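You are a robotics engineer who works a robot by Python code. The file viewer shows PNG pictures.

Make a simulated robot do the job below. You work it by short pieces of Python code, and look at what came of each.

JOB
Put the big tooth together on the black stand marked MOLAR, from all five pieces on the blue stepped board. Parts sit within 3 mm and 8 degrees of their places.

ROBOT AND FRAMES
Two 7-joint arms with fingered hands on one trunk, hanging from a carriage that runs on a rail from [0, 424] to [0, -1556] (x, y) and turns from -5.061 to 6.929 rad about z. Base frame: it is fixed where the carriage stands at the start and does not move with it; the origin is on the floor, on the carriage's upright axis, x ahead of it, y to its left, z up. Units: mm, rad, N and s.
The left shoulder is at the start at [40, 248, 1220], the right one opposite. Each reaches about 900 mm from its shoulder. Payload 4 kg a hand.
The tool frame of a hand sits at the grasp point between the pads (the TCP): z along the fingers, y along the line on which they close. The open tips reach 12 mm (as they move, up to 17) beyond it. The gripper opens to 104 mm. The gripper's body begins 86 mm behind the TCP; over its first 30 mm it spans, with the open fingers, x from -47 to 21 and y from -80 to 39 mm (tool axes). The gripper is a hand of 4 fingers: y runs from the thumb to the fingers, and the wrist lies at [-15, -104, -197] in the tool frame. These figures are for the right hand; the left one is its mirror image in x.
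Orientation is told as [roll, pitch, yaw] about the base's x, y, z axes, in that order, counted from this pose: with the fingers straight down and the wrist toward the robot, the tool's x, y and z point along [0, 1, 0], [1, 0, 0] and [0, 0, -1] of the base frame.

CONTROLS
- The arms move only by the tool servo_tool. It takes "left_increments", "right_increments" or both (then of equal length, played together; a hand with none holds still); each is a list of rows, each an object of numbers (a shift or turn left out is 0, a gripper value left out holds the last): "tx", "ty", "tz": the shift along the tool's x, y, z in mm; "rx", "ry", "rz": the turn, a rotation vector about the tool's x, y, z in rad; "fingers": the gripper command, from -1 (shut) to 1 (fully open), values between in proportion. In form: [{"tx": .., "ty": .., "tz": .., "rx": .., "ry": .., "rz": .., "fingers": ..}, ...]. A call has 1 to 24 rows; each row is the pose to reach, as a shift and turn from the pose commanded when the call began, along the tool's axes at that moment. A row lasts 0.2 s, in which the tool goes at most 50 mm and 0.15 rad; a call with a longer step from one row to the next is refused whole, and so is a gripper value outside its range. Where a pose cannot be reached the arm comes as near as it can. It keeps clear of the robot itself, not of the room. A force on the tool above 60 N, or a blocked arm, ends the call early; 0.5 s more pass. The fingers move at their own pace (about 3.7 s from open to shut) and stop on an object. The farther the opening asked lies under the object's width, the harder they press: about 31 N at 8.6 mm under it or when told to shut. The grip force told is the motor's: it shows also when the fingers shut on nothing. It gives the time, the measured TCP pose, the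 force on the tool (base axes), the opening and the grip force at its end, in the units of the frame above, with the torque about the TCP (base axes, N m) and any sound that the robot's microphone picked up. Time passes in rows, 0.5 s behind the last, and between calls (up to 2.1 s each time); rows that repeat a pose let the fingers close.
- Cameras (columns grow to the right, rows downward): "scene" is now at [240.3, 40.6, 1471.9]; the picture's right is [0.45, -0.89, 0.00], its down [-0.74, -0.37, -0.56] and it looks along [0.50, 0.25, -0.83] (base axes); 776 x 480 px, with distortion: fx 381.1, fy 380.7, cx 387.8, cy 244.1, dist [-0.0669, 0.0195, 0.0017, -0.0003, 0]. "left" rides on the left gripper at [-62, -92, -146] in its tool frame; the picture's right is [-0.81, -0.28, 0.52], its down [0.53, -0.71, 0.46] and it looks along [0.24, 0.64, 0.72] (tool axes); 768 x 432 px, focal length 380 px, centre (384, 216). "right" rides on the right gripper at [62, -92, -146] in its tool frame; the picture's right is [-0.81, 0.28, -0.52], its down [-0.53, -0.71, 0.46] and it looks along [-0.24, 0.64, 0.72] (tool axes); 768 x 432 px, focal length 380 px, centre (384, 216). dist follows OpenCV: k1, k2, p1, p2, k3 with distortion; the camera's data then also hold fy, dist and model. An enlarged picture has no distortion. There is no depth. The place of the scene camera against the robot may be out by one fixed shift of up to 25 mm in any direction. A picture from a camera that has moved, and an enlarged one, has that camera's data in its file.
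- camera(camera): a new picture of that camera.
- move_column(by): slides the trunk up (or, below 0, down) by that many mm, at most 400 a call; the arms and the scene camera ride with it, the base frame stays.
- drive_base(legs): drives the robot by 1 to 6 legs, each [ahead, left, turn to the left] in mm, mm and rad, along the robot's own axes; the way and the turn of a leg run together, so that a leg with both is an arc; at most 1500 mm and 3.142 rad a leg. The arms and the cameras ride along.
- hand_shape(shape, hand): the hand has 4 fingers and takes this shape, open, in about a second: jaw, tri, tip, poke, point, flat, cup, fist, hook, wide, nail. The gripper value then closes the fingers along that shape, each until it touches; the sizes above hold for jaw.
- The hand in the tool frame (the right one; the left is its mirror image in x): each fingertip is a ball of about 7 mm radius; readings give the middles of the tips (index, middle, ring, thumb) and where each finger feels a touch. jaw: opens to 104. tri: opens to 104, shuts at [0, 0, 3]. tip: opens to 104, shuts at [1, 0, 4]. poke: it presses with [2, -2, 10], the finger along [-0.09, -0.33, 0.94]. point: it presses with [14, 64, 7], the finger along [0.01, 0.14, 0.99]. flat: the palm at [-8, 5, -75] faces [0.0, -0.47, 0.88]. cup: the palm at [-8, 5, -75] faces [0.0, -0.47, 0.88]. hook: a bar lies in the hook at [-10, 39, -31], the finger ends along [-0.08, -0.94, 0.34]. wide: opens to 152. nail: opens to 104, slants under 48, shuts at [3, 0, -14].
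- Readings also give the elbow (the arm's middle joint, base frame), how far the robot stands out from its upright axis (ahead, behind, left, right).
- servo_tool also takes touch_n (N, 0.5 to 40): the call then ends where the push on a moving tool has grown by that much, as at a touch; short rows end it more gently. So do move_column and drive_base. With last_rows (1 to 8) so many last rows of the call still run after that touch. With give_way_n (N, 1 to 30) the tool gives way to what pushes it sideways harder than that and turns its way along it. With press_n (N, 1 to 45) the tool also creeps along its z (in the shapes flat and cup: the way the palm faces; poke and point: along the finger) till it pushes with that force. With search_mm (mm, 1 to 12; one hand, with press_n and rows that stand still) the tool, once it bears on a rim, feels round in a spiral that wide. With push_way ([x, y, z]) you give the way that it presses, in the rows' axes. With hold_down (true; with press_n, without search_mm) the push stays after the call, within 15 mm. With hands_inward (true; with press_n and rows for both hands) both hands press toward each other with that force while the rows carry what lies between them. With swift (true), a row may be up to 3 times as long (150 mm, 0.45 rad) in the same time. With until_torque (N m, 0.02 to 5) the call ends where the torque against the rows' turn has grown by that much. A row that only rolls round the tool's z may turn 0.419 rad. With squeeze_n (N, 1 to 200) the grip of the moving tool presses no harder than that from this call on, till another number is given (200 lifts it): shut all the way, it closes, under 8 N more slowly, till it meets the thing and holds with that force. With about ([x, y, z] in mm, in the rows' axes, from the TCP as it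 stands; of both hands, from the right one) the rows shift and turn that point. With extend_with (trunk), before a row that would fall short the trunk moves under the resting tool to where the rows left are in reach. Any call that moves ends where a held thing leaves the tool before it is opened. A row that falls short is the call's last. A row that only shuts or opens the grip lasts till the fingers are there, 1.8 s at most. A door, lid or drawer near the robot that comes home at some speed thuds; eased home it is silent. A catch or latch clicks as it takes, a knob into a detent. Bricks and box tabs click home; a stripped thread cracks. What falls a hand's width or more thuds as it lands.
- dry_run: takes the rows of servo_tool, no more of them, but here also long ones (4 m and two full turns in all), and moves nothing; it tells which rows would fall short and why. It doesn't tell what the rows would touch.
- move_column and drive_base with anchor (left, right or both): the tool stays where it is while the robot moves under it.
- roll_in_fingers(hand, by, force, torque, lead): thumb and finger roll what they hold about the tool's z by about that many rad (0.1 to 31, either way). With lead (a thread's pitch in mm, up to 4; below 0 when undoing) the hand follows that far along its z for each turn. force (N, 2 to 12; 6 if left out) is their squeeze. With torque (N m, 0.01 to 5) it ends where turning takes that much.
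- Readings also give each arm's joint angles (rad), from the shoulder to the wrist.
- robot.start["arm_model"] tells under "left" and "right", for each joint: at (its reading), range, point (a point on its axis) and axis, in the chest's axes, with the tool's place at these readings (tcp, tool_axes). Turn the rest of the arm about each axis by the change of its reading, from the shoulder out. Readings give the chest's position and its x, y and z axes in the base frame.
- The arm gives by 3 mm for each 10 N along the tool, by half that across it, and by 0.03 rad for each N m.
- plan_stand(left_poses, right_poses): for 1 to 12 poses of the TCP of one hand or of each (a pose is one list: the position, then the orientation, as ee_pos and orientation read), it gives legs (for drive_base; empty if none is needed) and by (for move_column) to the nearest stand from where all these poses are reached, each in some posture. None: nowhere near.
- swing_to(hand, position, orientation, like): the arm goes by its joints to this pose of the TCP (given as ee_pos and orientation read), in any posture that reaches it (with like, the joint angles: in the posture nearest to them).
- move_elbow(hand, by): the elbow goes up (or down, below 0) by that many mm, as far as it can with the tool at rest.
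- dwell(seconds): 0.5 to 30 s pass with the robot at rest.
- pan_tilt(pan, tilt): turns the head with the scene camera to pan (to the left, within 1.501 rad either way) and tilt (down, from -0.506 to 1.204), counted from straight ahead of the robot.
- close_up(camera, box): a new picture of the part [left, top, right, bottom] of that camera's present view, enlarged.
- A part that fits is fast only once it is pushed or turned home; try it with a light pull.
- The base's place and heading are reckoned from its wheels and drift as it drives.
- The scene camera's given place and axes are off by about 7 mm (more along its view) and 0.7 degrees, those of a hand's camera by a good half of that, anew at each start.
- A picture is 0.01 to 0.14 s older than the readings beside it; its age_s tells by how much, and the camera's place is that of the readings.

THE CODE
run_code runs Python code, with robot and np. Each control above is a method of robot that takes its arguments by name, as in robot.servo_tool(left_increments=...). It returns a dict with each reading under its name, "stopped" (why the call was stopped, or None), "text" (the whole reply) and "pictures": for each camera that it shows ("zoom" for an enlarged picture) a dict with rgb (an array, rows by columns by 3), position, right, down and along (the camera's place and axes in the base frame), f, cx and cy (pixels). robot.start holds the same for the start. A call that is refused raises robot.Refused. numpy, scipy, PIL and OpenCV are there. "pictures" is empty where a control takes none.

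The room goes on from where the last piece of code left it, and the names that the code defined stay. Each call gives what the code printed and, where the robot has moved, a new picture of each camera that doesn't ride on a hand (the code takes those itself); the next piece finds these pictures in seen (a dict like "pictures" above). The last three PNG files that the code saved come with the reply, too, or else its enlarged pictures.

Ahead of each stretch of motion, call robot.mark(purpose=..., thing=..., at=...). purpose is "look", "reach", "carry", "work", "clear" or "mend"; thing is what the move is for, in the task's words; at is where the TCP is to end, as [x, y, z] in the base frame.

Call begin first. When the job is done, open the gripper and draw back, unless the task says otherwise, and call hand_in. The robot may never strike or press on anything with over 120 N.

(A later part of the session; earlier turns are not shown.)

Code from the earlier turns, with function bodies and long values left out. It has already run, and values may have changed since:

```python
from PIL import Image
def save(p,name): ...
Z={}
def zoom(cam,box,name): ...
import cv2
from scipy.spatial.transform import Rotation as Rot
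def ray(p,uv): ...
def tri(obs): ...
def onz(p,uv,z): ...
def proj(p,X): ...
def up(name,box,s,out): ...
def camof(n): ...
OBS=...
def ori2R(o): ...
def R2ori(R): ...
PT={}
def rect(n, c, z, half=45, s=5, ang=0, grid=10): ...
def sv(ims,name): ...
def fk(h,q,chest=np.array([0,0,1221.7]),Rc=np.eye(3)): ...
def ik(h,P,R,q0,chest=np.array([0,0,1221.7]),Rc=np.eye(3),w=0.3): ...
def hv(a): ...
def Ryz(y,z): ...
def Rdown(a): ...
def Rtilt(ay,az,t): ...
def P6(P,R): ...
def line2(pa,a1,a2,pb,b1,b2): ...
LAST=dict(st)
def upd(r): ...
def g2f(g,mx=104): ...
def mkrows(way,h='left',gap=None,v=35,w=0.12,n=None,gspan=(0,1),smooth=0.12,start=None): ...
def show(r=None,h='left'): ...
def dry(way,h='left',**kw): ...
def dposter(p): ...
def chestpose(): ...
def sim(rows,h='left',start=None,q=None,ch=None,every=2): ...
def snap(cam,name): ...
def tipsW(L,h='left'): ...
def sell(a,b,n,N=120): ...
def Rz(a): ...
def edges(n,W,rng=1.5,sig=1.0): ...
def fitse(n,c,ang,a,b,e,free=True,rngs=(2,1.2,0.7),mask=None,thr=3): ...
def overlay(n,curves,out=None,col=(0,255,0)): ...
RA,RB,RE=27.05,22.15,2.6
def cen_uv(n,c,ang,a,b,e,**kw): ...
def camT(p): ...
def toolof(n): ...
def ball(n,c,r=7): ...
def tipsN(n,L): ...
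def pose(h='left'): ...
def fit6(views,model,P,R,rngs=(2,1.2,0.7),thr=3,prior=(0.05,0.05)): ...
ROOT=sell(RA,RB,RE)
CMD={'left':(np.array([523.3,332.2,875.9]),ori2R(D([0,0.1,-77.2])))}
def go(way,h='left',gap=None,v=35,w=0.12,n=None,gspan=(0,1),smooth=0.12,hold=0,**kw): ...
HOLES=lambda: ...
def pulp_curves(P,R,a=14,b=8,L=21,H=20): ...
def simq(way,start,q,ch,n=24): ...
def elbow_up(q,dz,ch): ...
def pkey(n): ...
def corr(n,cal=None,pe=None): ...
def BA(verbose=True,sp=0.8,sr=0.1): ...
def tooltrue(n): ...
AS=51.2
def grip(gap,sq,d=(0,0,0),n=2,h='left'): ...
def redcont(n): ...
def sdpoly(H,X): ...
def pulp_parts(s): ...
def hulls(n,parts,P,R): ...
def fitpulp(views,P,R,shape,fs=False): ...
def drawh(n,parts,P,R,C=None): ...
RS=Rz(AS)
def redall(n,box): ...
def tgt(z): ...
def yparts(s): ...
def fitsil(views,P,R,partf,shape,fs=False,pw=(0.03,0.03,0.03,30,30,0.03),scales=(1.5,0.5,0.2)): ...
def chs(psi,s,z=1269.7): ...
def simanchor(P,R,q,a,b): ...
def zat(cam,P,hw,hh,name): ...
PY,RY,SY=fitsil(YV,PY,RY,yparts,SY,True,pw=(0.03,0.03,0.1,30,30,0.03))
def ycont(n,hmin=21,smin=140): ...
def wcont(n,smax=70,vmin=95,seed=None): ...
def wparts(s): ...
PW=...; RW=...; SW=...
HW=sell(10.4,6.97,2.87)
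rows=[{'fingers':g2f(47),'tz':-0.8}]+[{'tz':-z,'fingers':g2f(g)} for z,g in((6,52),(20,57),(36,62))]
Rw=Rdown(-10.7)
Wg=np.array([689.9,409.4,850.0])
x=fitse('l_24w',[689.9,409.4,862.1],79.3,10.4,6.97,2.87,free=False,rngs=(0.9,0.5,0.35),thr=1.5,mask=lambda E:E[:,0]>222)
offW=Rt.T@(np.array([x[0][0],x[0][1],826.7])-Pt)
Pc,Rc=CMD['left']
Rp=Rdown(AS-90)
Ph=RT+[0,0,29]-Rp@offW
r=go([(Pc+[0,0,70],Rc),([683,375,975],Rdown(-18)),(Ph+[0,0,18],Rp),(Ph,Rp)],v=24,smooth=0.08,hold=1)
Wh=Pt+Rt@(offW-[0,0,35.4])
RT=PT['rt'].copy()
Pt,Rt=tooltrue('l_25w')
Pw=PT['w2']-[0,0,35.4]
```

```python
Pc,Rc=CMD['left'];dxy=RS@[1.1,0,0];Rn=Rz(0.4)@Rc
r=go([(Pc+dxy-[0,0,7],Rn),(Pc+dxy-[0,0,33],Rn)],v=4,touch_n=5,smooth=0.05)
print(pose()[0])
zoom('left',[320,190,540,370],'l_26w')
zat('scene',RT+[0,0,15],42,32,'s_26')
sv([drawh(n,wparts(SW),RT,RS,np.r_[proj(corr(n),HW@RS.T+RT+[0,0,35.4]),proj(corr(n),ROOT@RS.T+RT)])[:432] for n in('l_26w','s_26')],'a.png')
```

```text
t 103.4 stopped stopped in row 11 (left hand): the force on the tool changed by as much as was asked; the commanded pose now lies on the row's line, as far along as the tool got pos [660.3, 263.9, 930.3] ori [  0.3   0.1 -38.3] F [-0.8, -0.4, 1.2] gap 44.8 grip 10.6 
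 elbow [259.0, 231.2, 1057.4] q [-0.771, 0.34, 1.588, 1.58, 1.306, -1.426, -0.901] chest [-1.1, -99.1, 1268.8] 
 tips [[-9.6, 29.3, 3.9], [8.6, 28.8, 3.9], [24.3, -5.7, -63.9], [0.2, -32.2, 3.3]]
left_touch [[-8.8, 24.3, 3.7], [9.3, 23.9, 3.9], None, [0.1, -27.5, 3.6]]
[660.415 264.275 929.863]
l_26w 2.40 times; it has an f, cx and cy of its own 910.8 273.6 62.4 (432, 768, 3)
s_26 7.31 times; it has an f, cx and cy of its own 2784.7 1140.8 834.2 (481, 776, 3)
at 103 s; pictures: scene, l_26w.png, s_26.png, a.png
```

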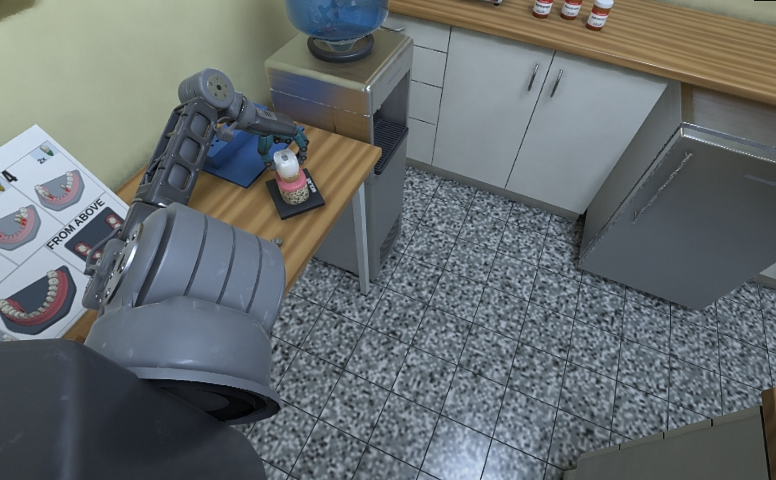

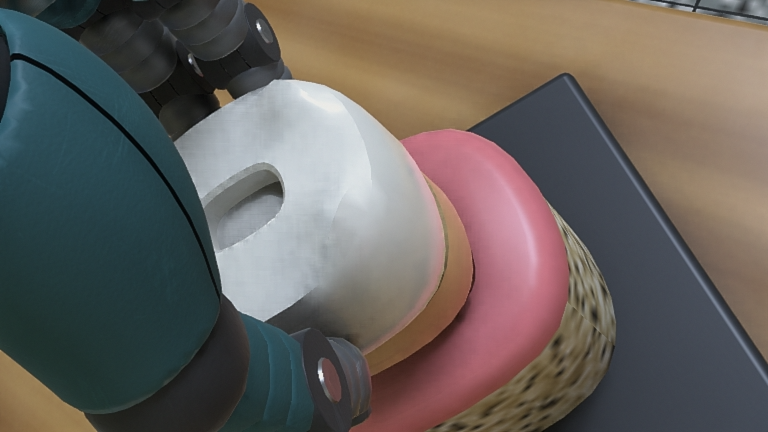

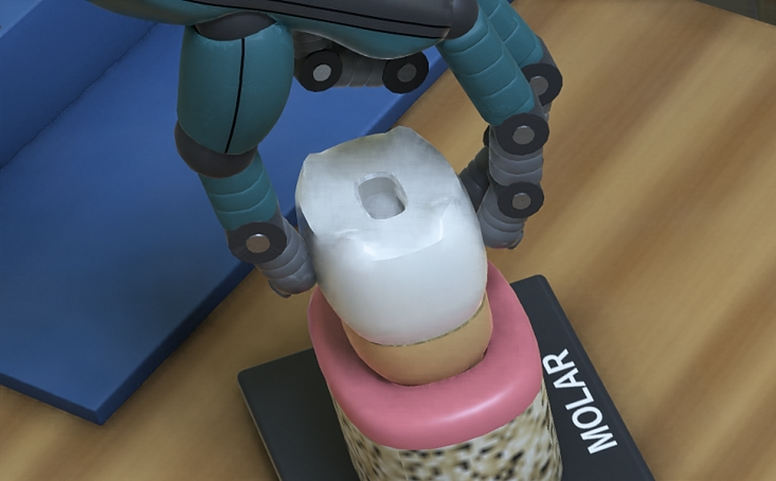

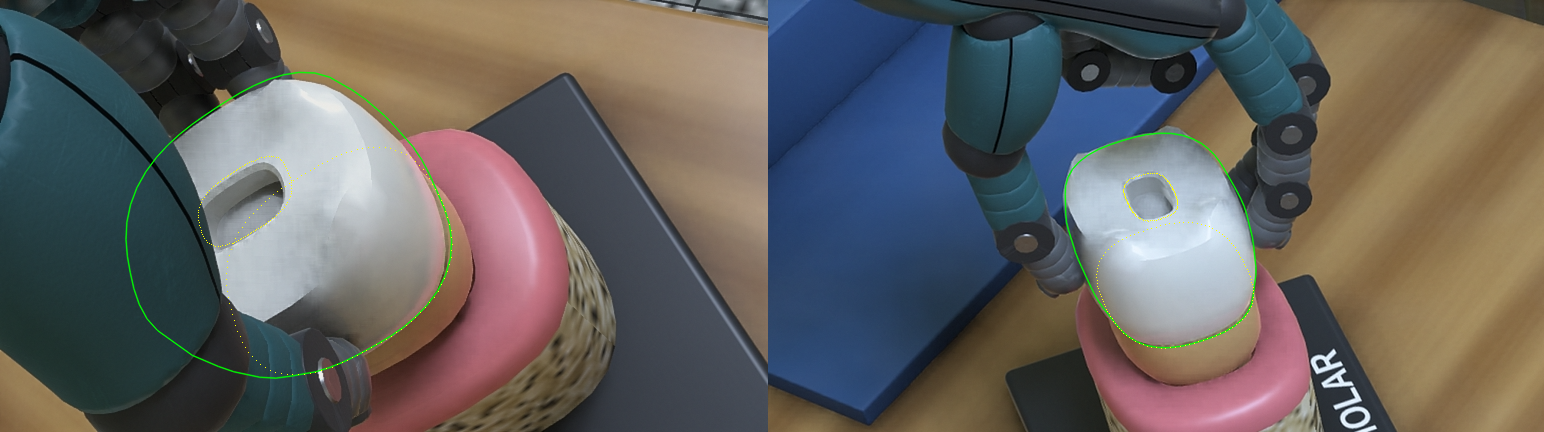

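```python
print(PT['fill'])
for n in ('l_f','r_f','l_2b','s_15f'): print(n,proj(corr(n),PT['fill']))
def fcur(c,ang,a=12,b=7.6,h=8,H=14): return [sell(a,b,3,50)@Rz(ang).T+c,sell(a,b,3,50)@Rz(ang).T+c-[0,0,h],sell(8.7,5.3,3,40)@Rz(ang).T+c-[0,0,H]]
ims=[];raw=[]
for n in ('l_f','r_f','l_2b','s_c'):
    u=proj(corr(n),PT['fill']-[0,0,5])[0];p=corr(n);sc=p['f']/((PT['fill']-p['position'])@p['along']);k=380/(46*sc)
    M=np.array([[k,0,190-k*u[0]],[0,k,190-k*u[1]]]);im=cv2.warpAffine(np.asarray(Z[n]['rgb']).astype(np.uint8),M,(380,380),flags=cv2.INTER_CUBIC);im=np.clip(im*1.7,0,255).astype(np.uint8);raw.append(im.copy())
    for W in fcur(PT['fill'],118):
        for v in proj(p,W)*k+M[:,2]: cv2.circle(im,(int(round(v[0])),int(round(v[1]))),1,(0,255,0),-1)
    ims.append(im)
Image.fromarray(np.vstack([np.hstack(raw),np.hstack(ims)])).save('a.png')
Pc,Rc=CMD['left']
for a in (28,):
    r=dry([(Pc+[0,0,45],Rc),([520,220,930],Rdown(a)),([516,218,833],Rdown(a))],start=CMD['left'],v=22)
```

```text
[515.668 218.306 835.256]
l_f [[379.171 193.997]]
r_f [[172.585 205.366]]
l_2b [[506.221  94.127]]
s_15f [[400.417 244.405]]
20 every row is in reach
left fingertips at the last pose, as now bent (base frame): [[545.0, 224.0, 829.0], [537.0, 240.0, 829.0], [499.0, 238.0, 898.0], [487.0, 203.0, 830.0]]
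at 103 s; pictures: scene, a.png
```

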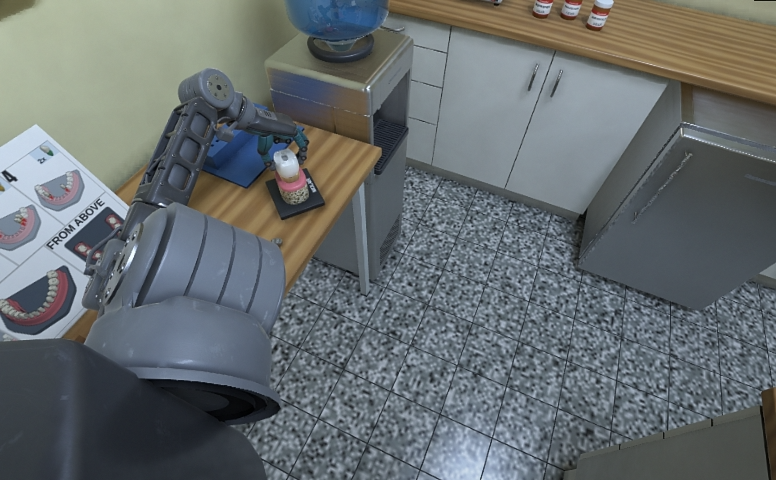

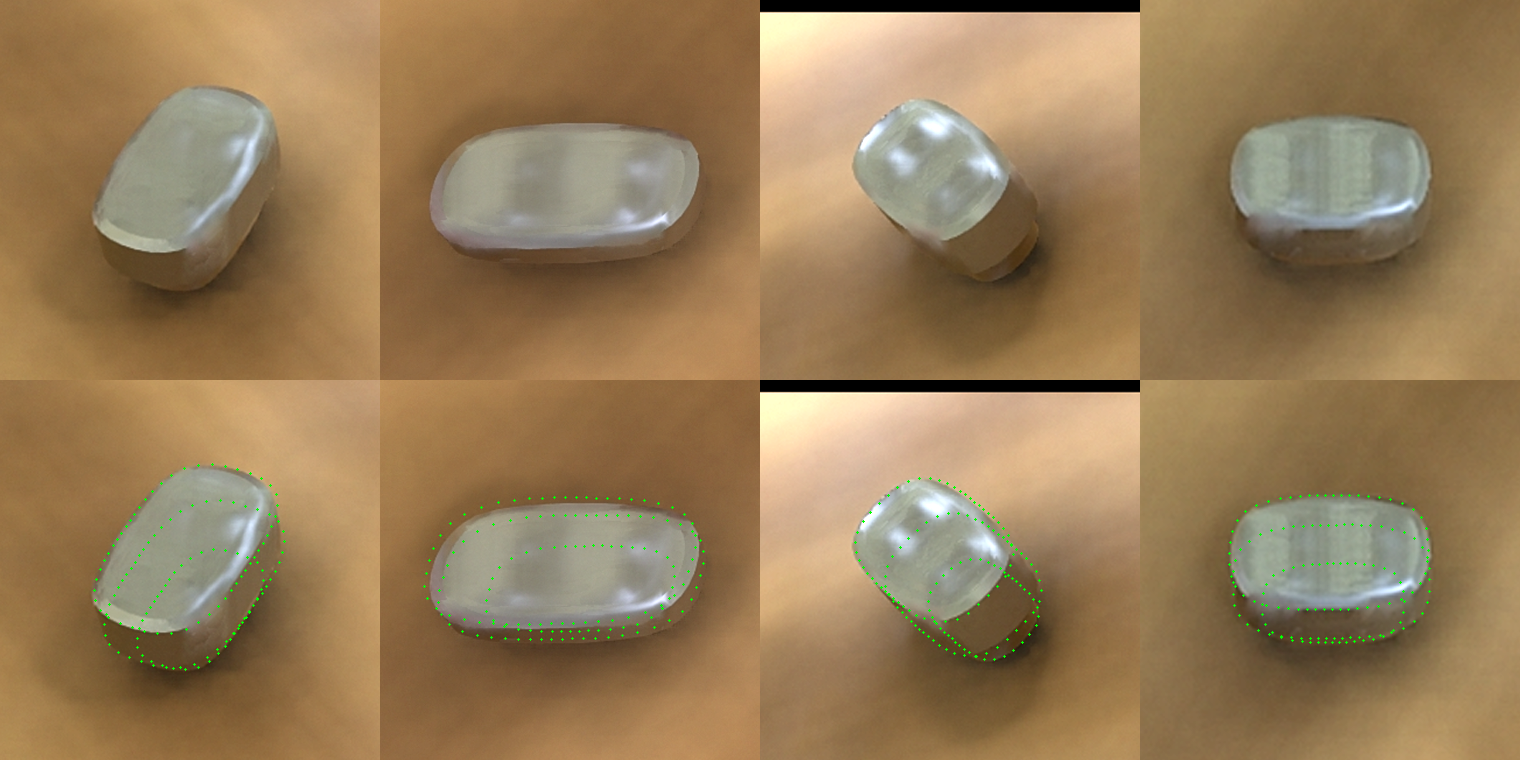

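```python
robot.mark(purpose='clear',thing='white enamel crown of the big tooth',at=[660,264,978])
Pc,Rc=CMD['left']
rows=[{'fingers':g2f(60)}]+[{'tz':-z,'fingers':g2f(g)} for z,g in((6,65),(20,70),(37,75),(48,80))]
r=upd(robot.servo_tool(left_increments=rows));show();CMD['left']=(Pc-48*Rc[:,2],Rc)
Fg=np.array([515.7,218.3,836.2]);Rf=Rdown(28)
robot.mark(purpose='reach',thing='grey filling of the big tooth',at=[516,218,836])
r=upd(robot.hand_shape(shape='tip',hand='left'))
zoom('left',[320,200,540,380],'l_27w')
r=go([([560,230,950],Rdown(5)),(Fg+[0,0,55],Rf),(Fg+[0,0,24],Rf)],v=22,w=0.1,gap=30,gspan=(0,0.85),smooth=0.08,hold=1,n=17)
print(pose()[0])
snap('left','l_28')
zoom('left',[330,230,470,340],'l_28f')
zat('scene',RT+[0,0,15],36,28,'s_28')
Image.open('l_27w.png').save('a.png')
```

```text
t 105.6 stopped None pos [658.8, 262.8, 978.2] ori [  0.3   0.1 -38.3] F [1.4, -1.0, -0.1] gap 80.9 grip 0.2 
 elbow [264.2, 239.8, 1070.2] q [-0.817, 0.37, 1.653, 1.637, 1.34, -1.494, -0.827] chest [-1.2, -99.2, 1268.8] 
 tips [[-9.0, 47.2, 4.8], [8.0, 47.5, 3.3], [25.3, -7.1, -54.5], [0.2, -48.1, 3.3]]
l_27w 2.40 times; it has an f, cx and cy of its own 910.8 273.6 38.4 (432, 768, 3)
t 112.6 stopped None pos [514.2, 218.3, 859.5] ori [-0.4  0.1 27.8] F [-0.1, -0.4, -0.1] gap 31.4 grip 0.0 
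 elbow [405.5, -167.9, 1036.1] q [0.805, 0.166, 2.314, 2.271, -0.082, -1.417, -1.117] chest [-0.2, -98.4, 1269.0] 
 tips [[-0.3, 21.9, 4.3], [9.2, -4.2, -46.9], [24.8, -8.2, -55.6], [-0.4, -23.1, 2.8]]
[515.041 217.683 859.1  ]
l_28f 3.93 times; it has an f, cx and cy of its own 1490.3 321.2 -55.0 (432, 768, 3)
s_28 8.36 times; it has an f, cx and cy of its own 3184.3 1247.8 918.3 (481, 776, 3)
at 113 s; pictures: scene, l_28f.png, s_28.png, a.png
```

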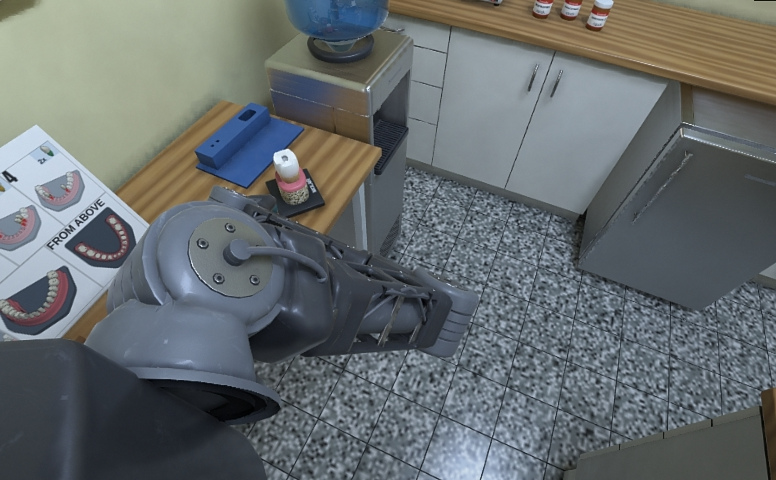

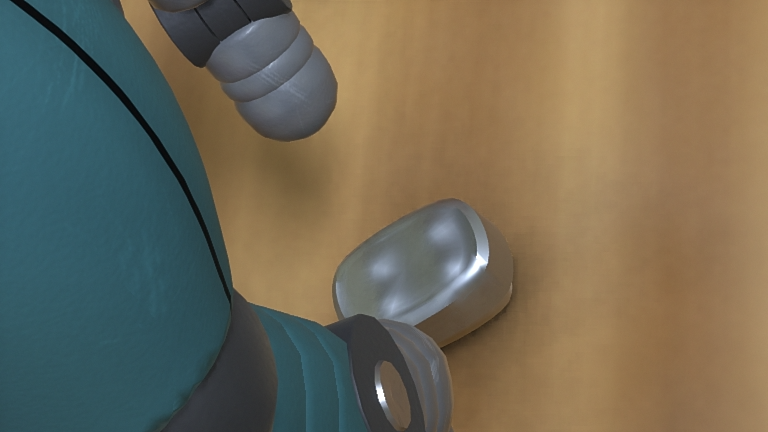

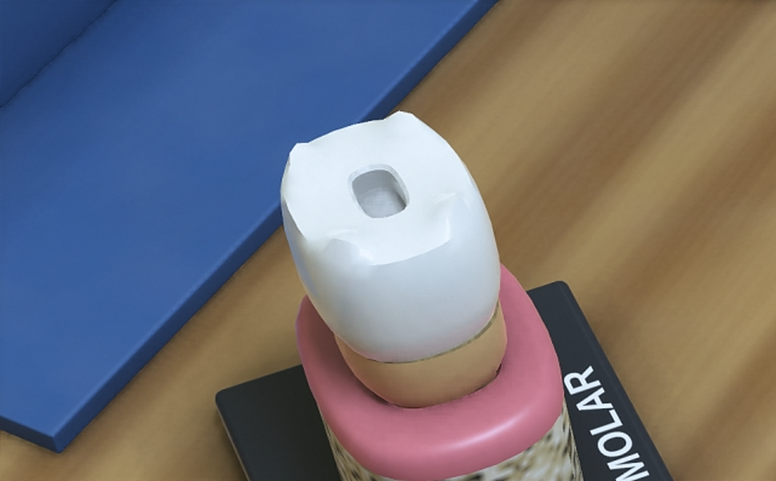

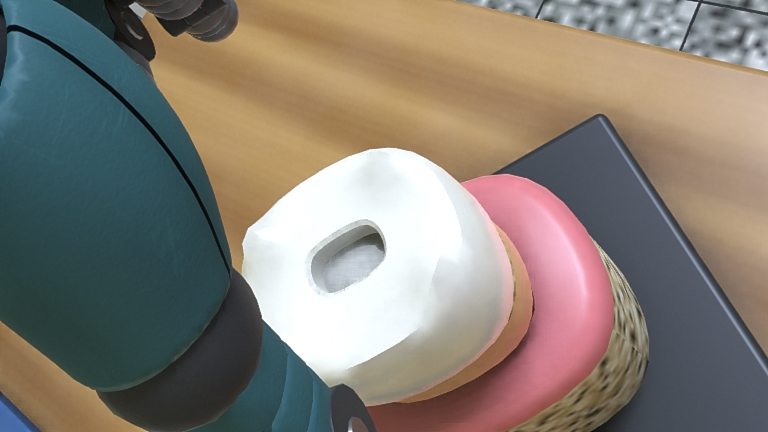

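```python
x=fitse('l_28f',PT['fill'],118,11.8,7.3,3,free=True,rngs=(2,1.2,0.6),thr=2,mask=lambda E:E[:,1]<315);print(x)
xf=x[0];Fc=np.array([xf[0],xf[1],PT['fill'][2]])
t=tipsN('l_28f',LAST)
overlay('l_28f',fcur(Fc,xf[2],xf[3],xf[4])+[ball('l_28f',t[0]),ball('l_28f',t[3])],'a.png')
P,R=toolof('l_28f');print('filling in tool',R.T@(Fc-P),P)
Wt=RT+[0,0,35.6]
OBS['w3']=[cen_uv('l_27w',Wt,AS,10.4,6.97,2.87,free=False,rngs=(2,1.2,0.6,0.35),thr=1.5),cen_uv('s_28',onz(corr('s_28'),(379,191),Wt[2]),AS,10.4,6.97,2.87,free=False,rngs=(0.5,0.35),thr=1.5)]
OBS['rt'].append(cen_uv('s_28',RT,AS,RA,RB,RE,free=False,rngs=(1.2,0.7),thr=2,mask=lambda E:(E[:,1]>312)))
OBS['pc2'].append(('l_27w',(601,115)));OBS['bc1'].append(('s_28',(54,439)))
BA(False);RT=PT['rt'].copy();print(RT,PT['w3'],RS.T@(PT['w3']-RT))
overlay('l_27w',[HW@RS.T+PT['w3']],'b.png')
r=dry([(Fg,Rf),(Fg+[0,0,100],Rf),(Wt+[0,0,40],Rdown(-39)),(Wt+[0,0,10],Rdown(-39))],start=CMD['left'],v=22)
q=simq([(Fg+[0,0,100],Rf),(Wt+[0,0,40],Rdown(-39))],CMD['left'],np.array(LAST['left_joint angles']),chestpose())
```

```text
(array([515.996, 216.898, 118.623,  10.727,   7.404,   3.228]), 0.07, 89)
filling in tool [-0.052  0.075 23.444] [515.883 217.066 858.699]
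l_27w [658.765 265.522  51.747  10.398   6.709   2.87 ] 0.06 120
s_28 [658.527 263.425  51.084  10.401   6.472   2.87 ] 0.08 120
s_28 [657.66  264.631  59.777  27.05   22.151   2.6  ] 0.13 46
[658.711 263.296 907.399] [660.338 264.387 940.905] [ 1.87  -0.585 33.506]
21 every row is in reach
left fingertips at the last pose, as now bent (base frame): [[675.0, 250.0, 949.0], [661.0, 274.0, 1000.0], [668.0, 289.0, 1008.0], [640.0, 278.0, 950.0]]
  q [ 1.05  0.92  1.97  1.64 -0.72 -1.99 -2.09] err 0.0 elb [ 548.  -10. 1172.] min z 1025.0 dpost 585.0 341.0
at 113 s; pictures: scene, a.png, b.png
```

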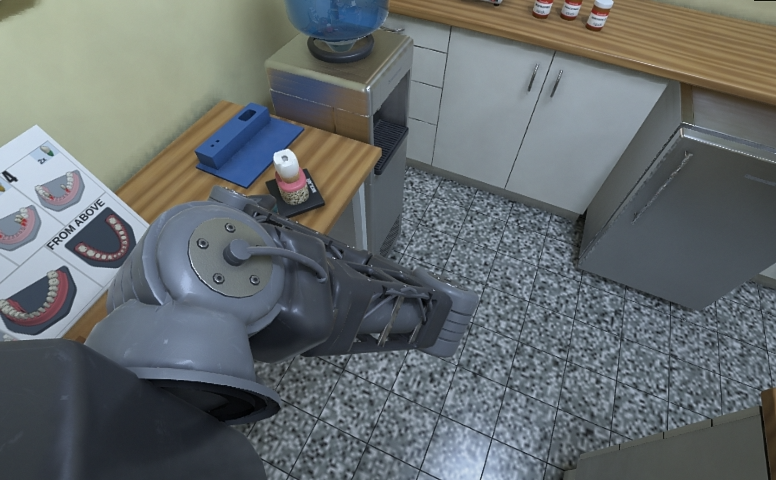

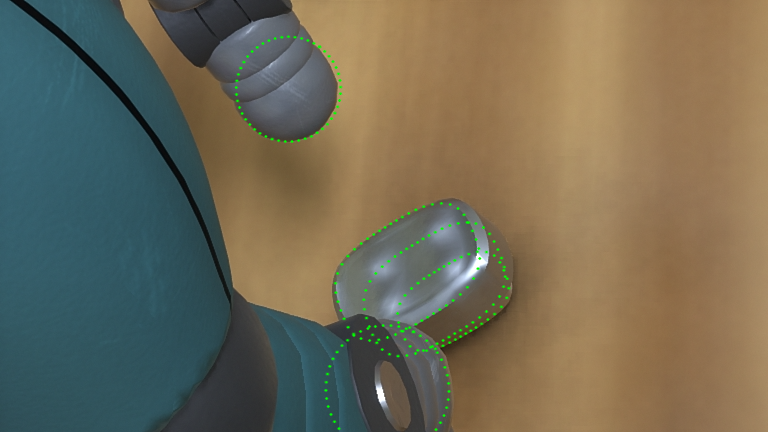

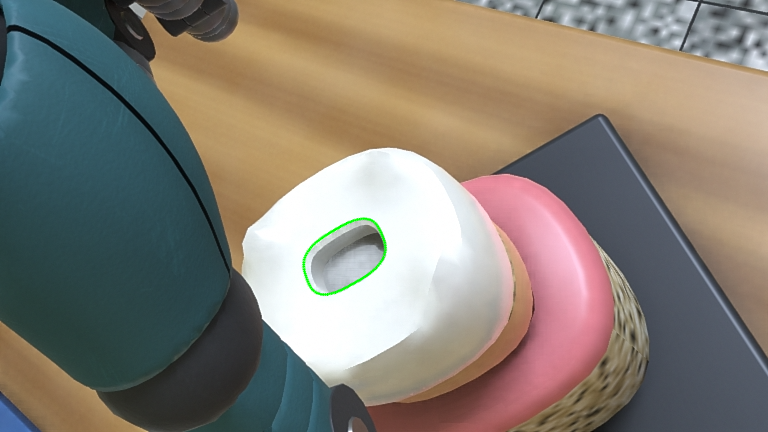

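```python
OBS['rt']=[o for o in OBS['rt'] if o[0]!='s_28']
Pc,Rc=CMD['left']
r=go([(Pc+Rc@[-0.4,0.3,0]-[0,0,23.8],Rdown(28.5))],v=8,gap=25)
print(pose()[0])
zoom('left',[330,220,470,330],'l_29f')
t=tipsN('l_29f',LAST)
a=overlay('l_29f',fcur(Fc-0.6*hv(118),118.5,11.8,7.4)+[ball('l_29f',t[0]),ball('l_29f',t[3])],'a.png')
dz=835.3-pose()[0][2];print(dz)
r=grip(4,9,(0,0,dz if abs(dz)>1 else 0),n=3);print(pose()[0])
zoom('left',[330,220,470,330],'l_30f')
```

```text
t 113.9 stopped None pos [515.7, 216.6, 835.6] ori [-0.5  0.1 28.4] F [0.3, 0.0, 0.0] gap 26.0 grip 0.1 
 elbow [398.5, -172.7, 1030.6] q [0.796, 0.15, 2.349, 2.217, -0.047, -1.353, -1.121] chest [-0.2, -98.5, 1269.0] 
 tips [[-0.4, 19.1, 4.8], [9.2, -4.2, -46.9], [24.8, -8.2, -55.6], [-0.2, -19.8, 2.8]]
[516.143 217.049 835.45 ]
l_29f 3.93 times; it has an f, cx and cy of its own 1490.3 321.2 -15.7 (432, 768, 3)
-0.1495126431098015
t 115.8 stopped None pos [515.8, 216.8, 836.0] ori [-0.5  0.  28.4] F [1.1, -0.3, 0.4] gap 13.2 grip 9.1 
 elbow [398.5, -172.7, 1030.6] q [0.798, 0.15, 2.349, 2.218, -0.049, -1.353, -1.121] chest [-0.1, -98.4, 1269.0] 
 tips [[-0.7, 11.8, 4.3], [7.5, -3.2, -56.6], [24.6, -6.2, -64.5], [-0.2, -12.8, 1.9]]
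[[-0.9, 8.7, 2.8], None, None, [-0.2, -6.6, 2.8]] [-0.05, 0.07, 0.22]
[516.238 217.265 835.841]
l_30f 3.93 times; it has an f, cx and cy of its own 1490.3 321.2 -15.7 (432, 768, 3)
at 116 s; pictures: scene, l_29f.png, a.png, l_30f.png
```

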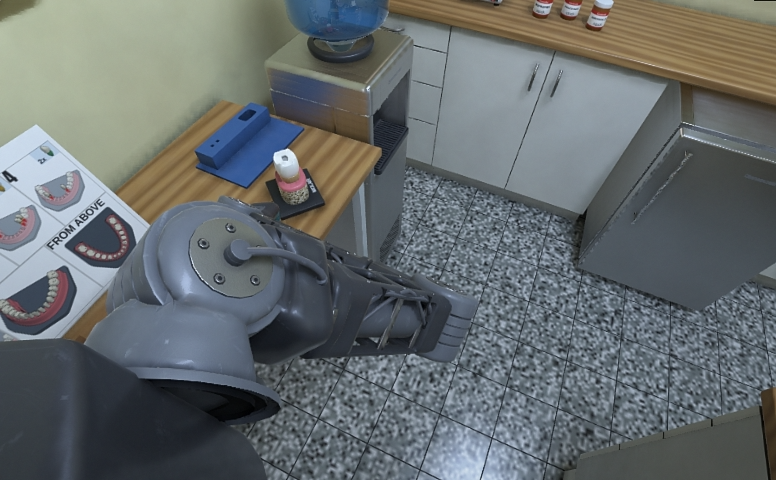

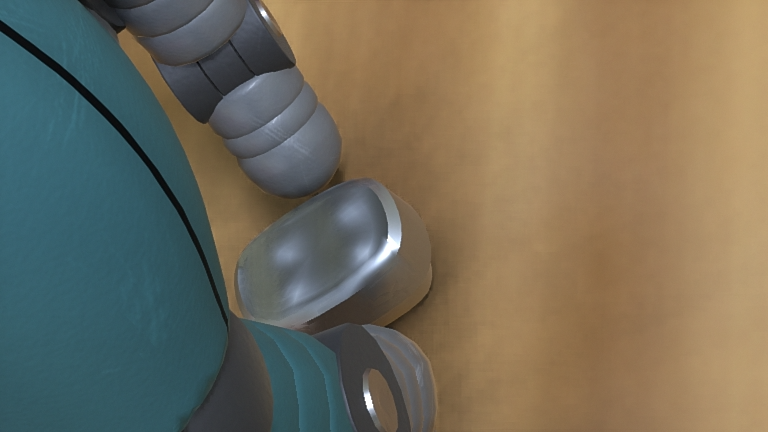

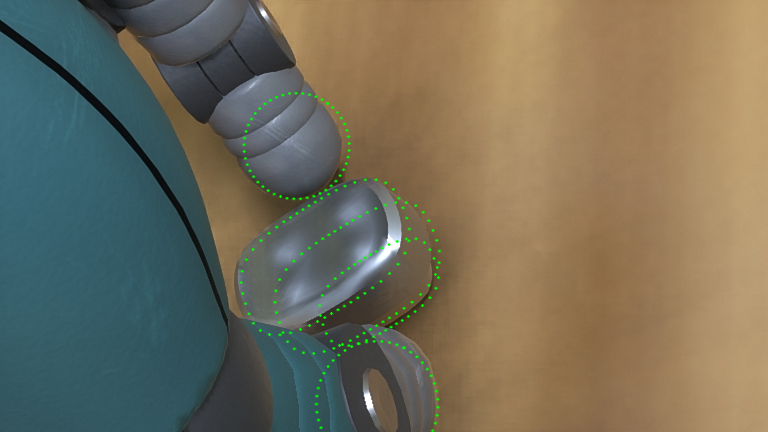

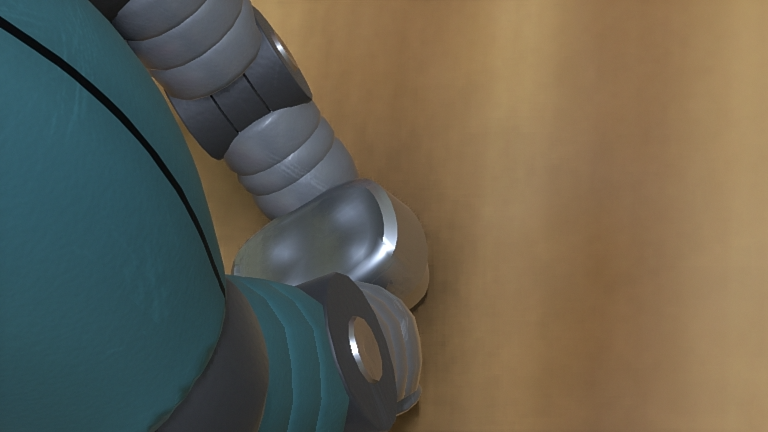

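```python
BA(False);RT=PT['rt'].copy();print(RT,PT['w3'],RS.T@(PT['w3']-RT))
Wt=np.array([659.7,264.2,941.8]);Pc,Rc=CMD['left'];qn=np.array(LAST['left_joint angles']);ch=chestpose()
for a in(-39,141):
    q=simq([(Pc+[0,0,100],Rc),(Wt+[0,0,42],Rdown(a))],CMD['left'],qn,ch)
    q=simq([(Wt+[0,0,10],Rdown(a))],(Wt+[0,0,42],Rdown(a)),q,ch)
qa=simq([(Pc+[20,0,150],Rc)],CMD['left'],qn,ch)
qb,_=ik('left',Wt+[0,0,45],Rdown(-39),np.array([-0.8,0.37,1.65,1.64,1.34,-1.49,-0.83]),*ch)
for t in np.linspace(0,1,8):
    P,R,_=fk('left',qa*(1-t)+qb*t,*ch);print(P.round(),np.degrees(R2ori(R)).round())
```

```text
[658.822 263.261 907.35 ] [659.546 264.478 941.586] [ 1.403  0.199 34.236]
  q [ 1.05  0.93  1.97  1.63 -0.72 -1.99 -2.09] err 0.0 elb [ 549.   -9. 1173.] min z 1025.0 dpost 586.0 341.0
  q [ 1.03  0.93  2.05  1.6  -0.72 -1.92 -2.13] err 0.0 elb [ 547.   -9. 1168.] min z 1168.0 dpost 620.0 330.0
  q [ 1.11  0.63  1.71  1.48 -1.83 -1.56  1.39] err 0.0 elb [ 531. -102. 1156.] min z 1034.0 dpost 695.0 383.0
  q [ 1.07  0.62  1.78  1.45 -1.8  -1.52  1.43] err 0.0 elb [ 527. -101. 1146.] min z 1146.0 dpost 688.0 523.0
  q [ 0.82  0.29  1.99  2.43 -0.37 -1.69 -1.  ] err 0.0 elb [ 443. -146. 1053.] min z 1033.0 dpost 684.0 380.0
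[536. 218. 986.] [ 0. -0. 28.]
[ 593.  253. 1013.] [ 7. -9. 17.]
[ 643.  264. 1033.] [ 13. -14.   3.]
[ 679.  260. 1038.] [ 17. -14. -10.]
[ 698.  251. 1030.] [ 17. -12. -22.]
[ 699.  246. 1014.] [ 14.  -8. -31.]
[684. 250. 996.] [  8.  -4. -36.]
[660. 264. 987.] [  0.  -0. -39.]
at 116 s; pictures: none, as the robot has not moved
```

```python
robot.mark(purpose='carry',thing='grey filling of the big tooth',at=[660,264,952])
r=go([(Pc+[0,0,50],Rc),(Pc+[20,0,155],Rc)],v=30)
assert LAST['left_finger_gap']>9
Rp=Rdown(AS-90)
r=upd(robot.swing_to(hand='left',position=[float(v) for v in Wt+[0,0,43]],orientation=[float(v) for v in R2ori(Rp)],like=[float(v) for v in qb]));show();print(r.get('left_touch'))
CMD['left']=(Wt+[0,0,43],Rp);print(pose()[0])
zoom('left',[340,235,490,355],'l_31f')
zat('scene',RT+[0,0,50],32,26,'s_31')
```

```text
t 117.8 stopped None pos [535.0, 218.4, 991.0] ori [-0.5  0.1 28.4] F [-0.2, -0.3, 0.1] gap 13.2 grip 9.4 
 elbow [458.9, -147.9, 1069.5] q [0.873, 0.333, 1.986, 2.436, -0.412, -1.7, -1.063] chest [-0.2, -98.4, 1268.6] 
 tips [[-0.7, 11.8, 4.3], [7.8, -2.5, -59.2], [25.3, -4.7, -65.5], [-0.2, -12.8, 1.9]]
left_touch [[-0.9, 8.3, 2.2], None, None, [-0.5, -7.0, 3.2]]
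t 121.8 stopped None pos [660.1, 264.9, 984.7] ori [ -0.1  -0.1 -38.7] F [0.1, 0.0, -0.3] gap 13.2 grip 9.3 
 elbow [268.0, 240.9, 1071.9] q [-0.822, 0.384, 1.67, 1.63, 1.353, -1.515, -0.824] chest [0.3, -98.5, 1268.5] 
 tips [[-0.7, 11.8, 4.3], [7.8, -2.5, -59.2], [25.3, -4.7, -65.5], [-0.2, -12.8, 1.9]]
[[-0.7, 9.0, 3.1], None, None, [0.3, -7.3, 2.9]]
[660.03  263.981 984.461]
l_31f 3.60 times; it has an f, cx and cy of its own 1366.1 272.4 -68.4 (432, 768, 3)
s_31 8.95 times; it has an f, cx and cy of its own 3411.0 1337.1 1076.3 (481, 776, 3)
at 122 s; pictures: scene, l_31f.png, s_31.png
```

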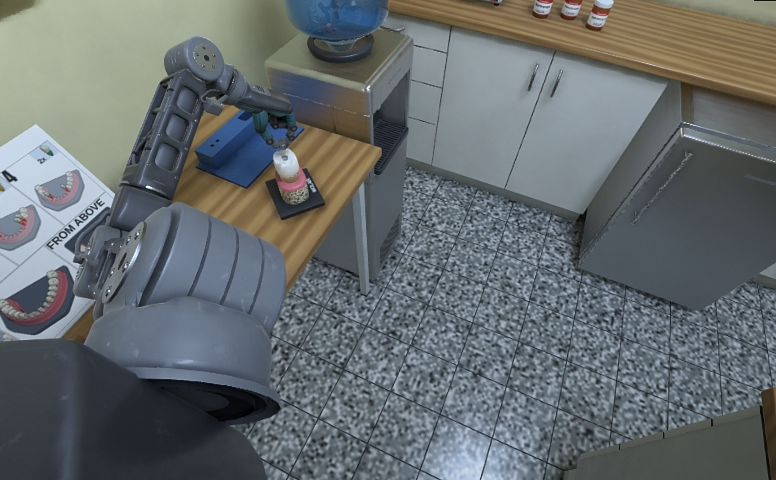

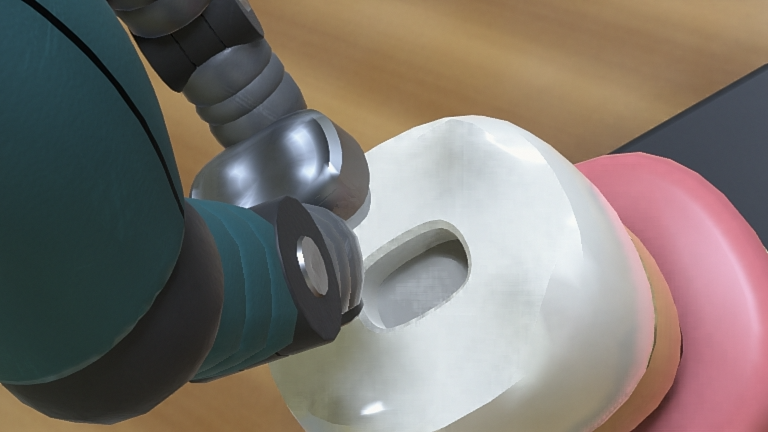

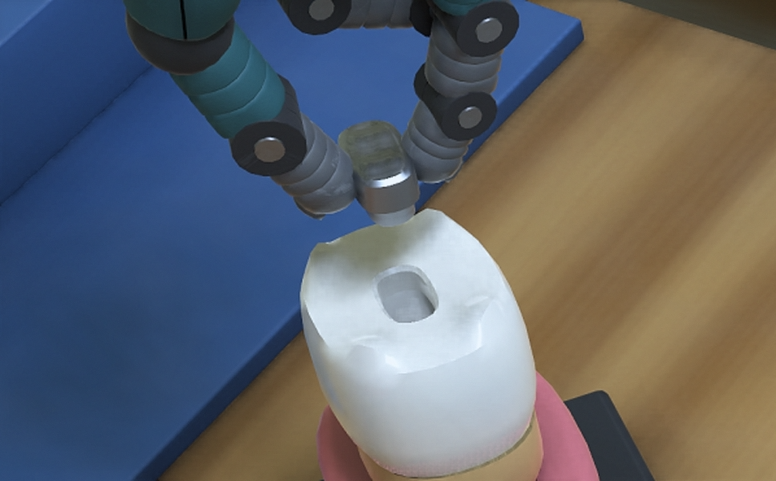

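```python
OBS['w3']+=[cen_uv('l_31f',PT['w3'],AS,10.4,6.97,2.87,free=False,rngs=(1.2,0.6,0.35),thr=1.5,mask=lambda E:E[:,0]>368),('s_31',(406,293.5))]
OBS['pin11']=[('l_31f',(312,265)),('s_31',(269,150))]
OBS['bc2'].append(('s_31',(582,21)))
BA(False);W3=PT['w3'].copy();Pt,Rt=tooltrue('l_31f');print(W3,RS.T@(W3-PT['rt']),Pt,'tcp in pocket frame',RS.T@(Pt-W3))
def fparts(s):
    a,b,h,ap,bp,H=s
    return [np.r_[sell(a-1.1,b-1.1,3,40)+[0,0,1.1],sell(a,b,3,40),sell(a,b,3,40)-[0,0,h]],np.r_[sell(ap,bp,3,40)-[0,0,h],sell(ap,bp,3,40)-[0,0,H]]]
SF=np.array([11.6,7.4,8,8.6,5.2,14])
cL=np.array([(191,195),(194,181),(203,167),(222,152),(250,135),(280,119),(300,110.5),(314,110),(325,117),(345,131),(358,143),(365,157),(369,175),(370,192),(369,207),(364,219),(356,227)],float)
cS=np.array([(339,142),(343,132),(355,125),(370,121),(385,121),(394,127),(402,141),(410,162),(417,180),(419,195),(415,206),(413,215),(403,222),(390,226),(378,224),(370,214),(361,206),(356,190)],float)
Pf,Rff,_=fitsil([('l_31f',cL),('s_31',cS)],Pt+Rt@[0.7,0,0.5],RS,fparts,SF,False,pw=(0.03,0.03,0.03,0.1,0.1,0.1),scales=(1,0.4))
print('top',RS.T@(Pf-W3),'plug',RS.T@(Pf-14*Rff[:,2]-W3),np.degrees(Rot.from_matrix(RS.T@Rff).as_rotvec()),'in tool',Rt.T@(Pf-Pt))
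a=drawh('l_31f',fparts(SF),Pf,Rff,proj(corr('l_31f'),HW@RS.T+W3))[80:360,170:500];b=drawh('s_31',fparts(SF),Pf,Rff,proj(corr('s_31'),HW@RS.T+W3))[80:360,260:520]
sv([cv2.resize(x,None,fx=2.4,fy=2.4,interpolation=cv2.INTER_CUBIC) for x in(a,b)],'a.png')
```

```text
l_31f [659.457 264.056  51.017  10.4     6.776   2.871] 0.1 93
[658.933 264.424 942.417] [ 0.992  0.645 35.022] [659.948 263.324 984.202] tcp in pocket frame [-0.221 -1.48  41.785]
res 0.12 [659.85 263.41 984.5 ] [-1.1 -1.9 49.2] [11.6  7.4  8.   8.6  5.2 14. ]
top [-0.216 -1.35  42.079] plug [ 0.235 -1.629 28.089] [-1.108 -1.866 -2.064] in tool [ 0.005 -0.13  -0.294]
at 122 s; pictures: a.png
```

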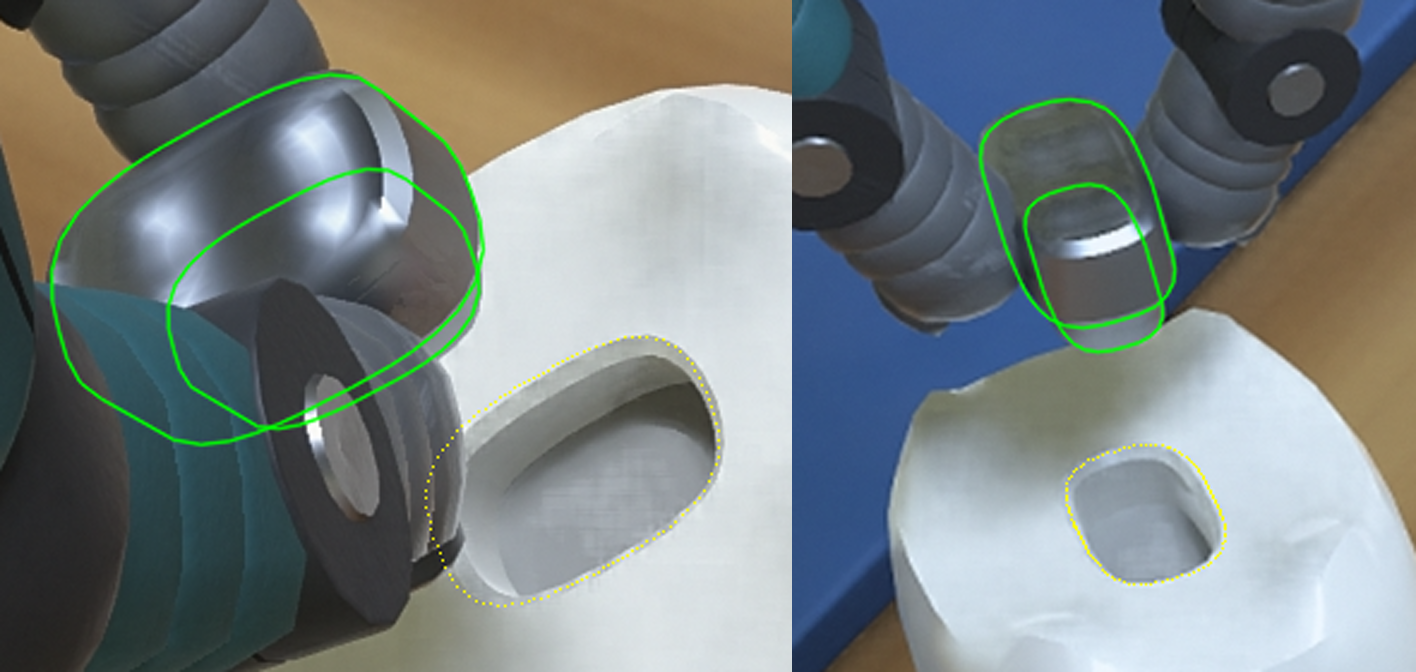

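```python
Pc,Rc=CMD['left'];dxy=RS@[-0.2,1.55,0];Rn=Rz(1.2)@Rc
r=go([(Pc+dxy-[0,0,12],Rn),(Pc+dxy-[0,0,24.8],Rn)],v=6,hold=1)
print(pose()[0])
zoom('left',[340,235,490,355],'l_32f')
zoom('scene',[249,125,313,177],'s_32')
# register the pictures on the crown, then look at the filling
def shift(a,b,box,dx=25):
    A=np.asarray(Z[a]['rgb']).astype(np.uint8);B=np.asarray(Z[b]['rgb']).astype(np.uint8);x0,y0,x1,y1=box
    m=cv2.matchTemplate(B,A[y0:y1,x0:x1],cv2.TM_CCOEFF_NORMED);_,v,_,l=cv2.minMaxLoc(m);return np.array(l)-[x0,y0],round(v,2)
print(Z['s_31']['cx'],Z['s_31']['cy'],Z['s_31']['position'],Z['s_32']['position'])
print('filling',shift('s_31','s_32',(335,115,425,200)),'crown',shift('s_31','s_32',(440,330,620,480)),'hand',shift('l_31f','l_32f',(200,105,350,200)))
P2=W3+[0,0,17.3]
sv([drawh('l_32f',wparts(SW),W3-[0,0,35.2],RS,proj(corr('l_32f'),HW@RS.T+W3)),drawh('s_32',fparts(SF),P2,RS,proj(corr('s_32'),HW@RS.T+W3))[:432]],'a.png')
```

```text
t 123.4 stopped None pos [658.1, 264.5, 959.4] ori [  0.    0.3 -37.6] F [0.4, 0.1, 0.2] gap 14.1 grip 9.0 
 elbow [260.9, 240.0, 1063.5] q [-0.798, 0.354, 1.632, 1.625, 1.318, -1.473, -0.838] chest [0.2, -98.5, 1268.5] 
 tips [[-0.7, 11.8, 4.3], [7.8, -2.5, -59.2], [25.3, -4.7, -65.5], [-0.9, -13.3, 2.2]]
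left_touch [[-1.0, 7.9, 2.9], None, None, [-1.3, -7.4, 2.1]]
[657.831 263.911 959.982]
l_32f 3.60 times; it has an f, cx and cy of its own 1366.1 272.4 -68.4 (432, 768, 3)
s_32 8.95 times; it has an f, cx and cy of its own 3411.0 1355.3 1085.7 (481, 776, 3)
1337.1 1076.3 [ 157.8 -203.1 1520.4] [ 157.8 -203.1 1520.5]
filling (array([36, 96]), 0.82) crown (array([15,  1]), 0.96) hand (array([ 1, -2]), 0.91)
at 123 s; pictures: scene, l_32f.png, s_32.png, a.png
```

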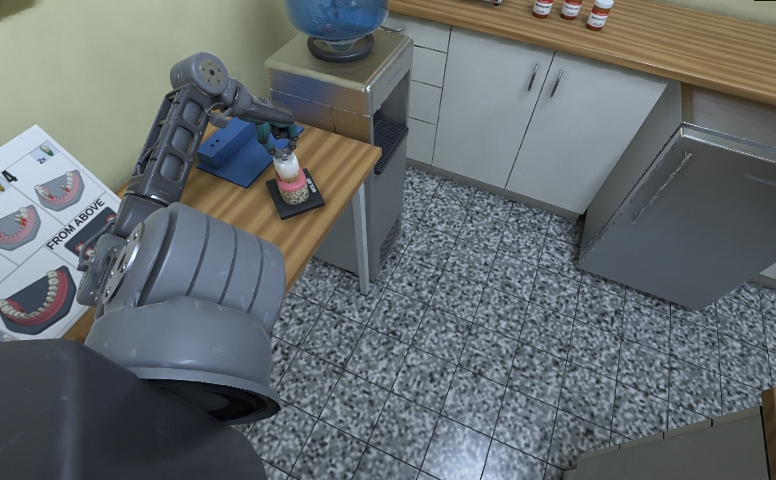

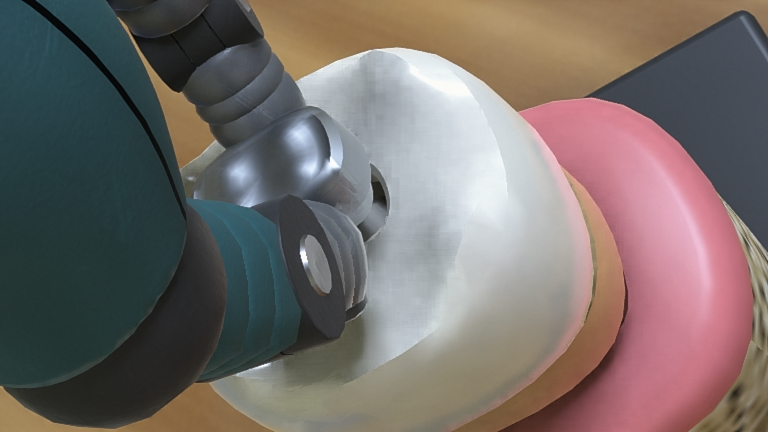

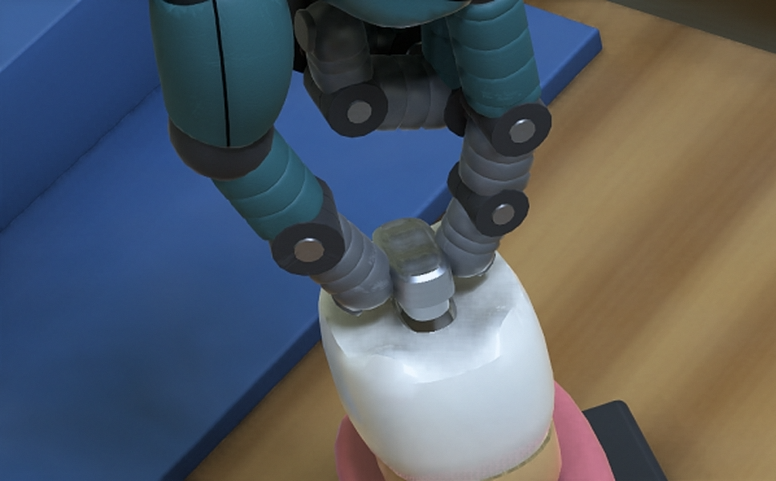

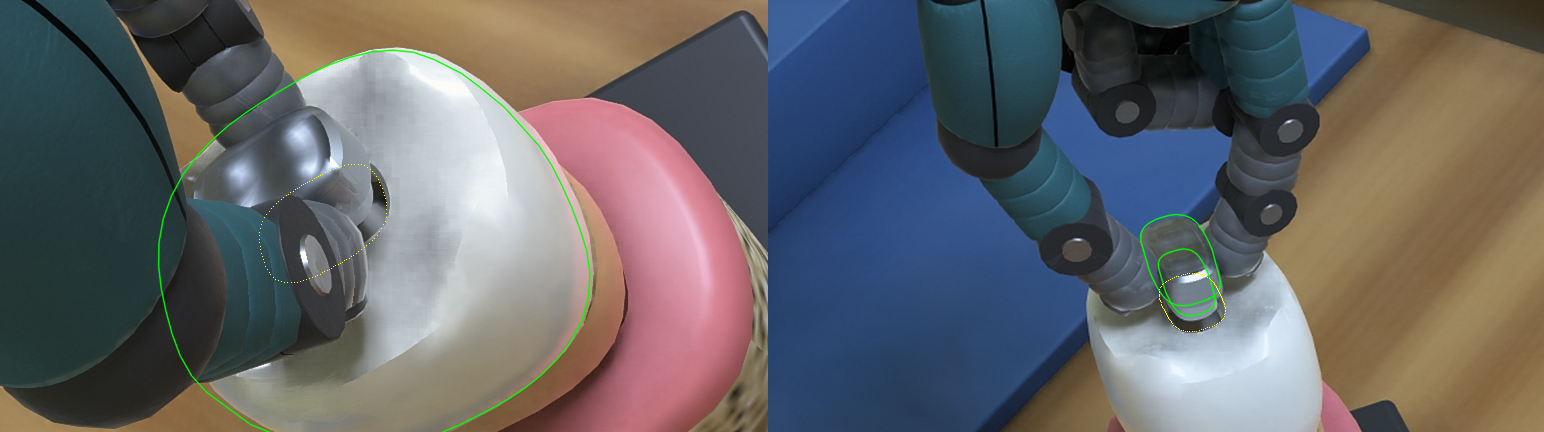

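```python
Pc,Rc=CMD['left'];dxy=RS@[1.15,-0.2,0]
r=go([(Pc+dxy-[0,0,1.5],Rc),(Pc+dxy-[0,0,8.3],Rc)],v=2,touch_n=3,smooth=0.04)
print(pose()[0],RS.T@(pose()[0]-W3))
zoom('left',[340,235,490,355],'l_33f')
zoom('scene',[265,138,305,170],'s_33')
```

```text
t 125.1 stopped stopped in row 6 (left hand): the force on the tool changed by as much as was asked; the commanded pose now lies on the row's line, as far along as the tool got pos [659.3, 265.1, 955.9] ori [  0.    0.3 -37.6] F [-0.1, -0.3, 0.3] gap 14.7 grip 8.9 
 elbow [258.9, 237.5, 1063.7] q [-0.792, 0.354, 1.627, 1.613, 1.316, -1.466, -0.846] chest [0.4, -98.5, 1268.5] 
 tips [[-0.7, 11.8, 4.3], [7.8, -2.5, -59.2], [25.3, -4.7, -65.5], [-0.9, -13.3, 2.2]]
left_touch [[-1.5, 8.1, 4.6], None, None, [-0.7, -6.6, 2.1]]
[659.208 264.888 955.043] [ 0.534  0.077 12.626]
l_33f 3.60 times; it has an f, cx and cy of its own 1366.1 272.4 -68.4 (432, 768, 3)
s_33 14.59 times; it has an f, cx and cy of its own 5562.1 1903.2 1571.1 (481, 776, 3)
at 125 s; pictures: scene, l_33f.png, s_33.png
```

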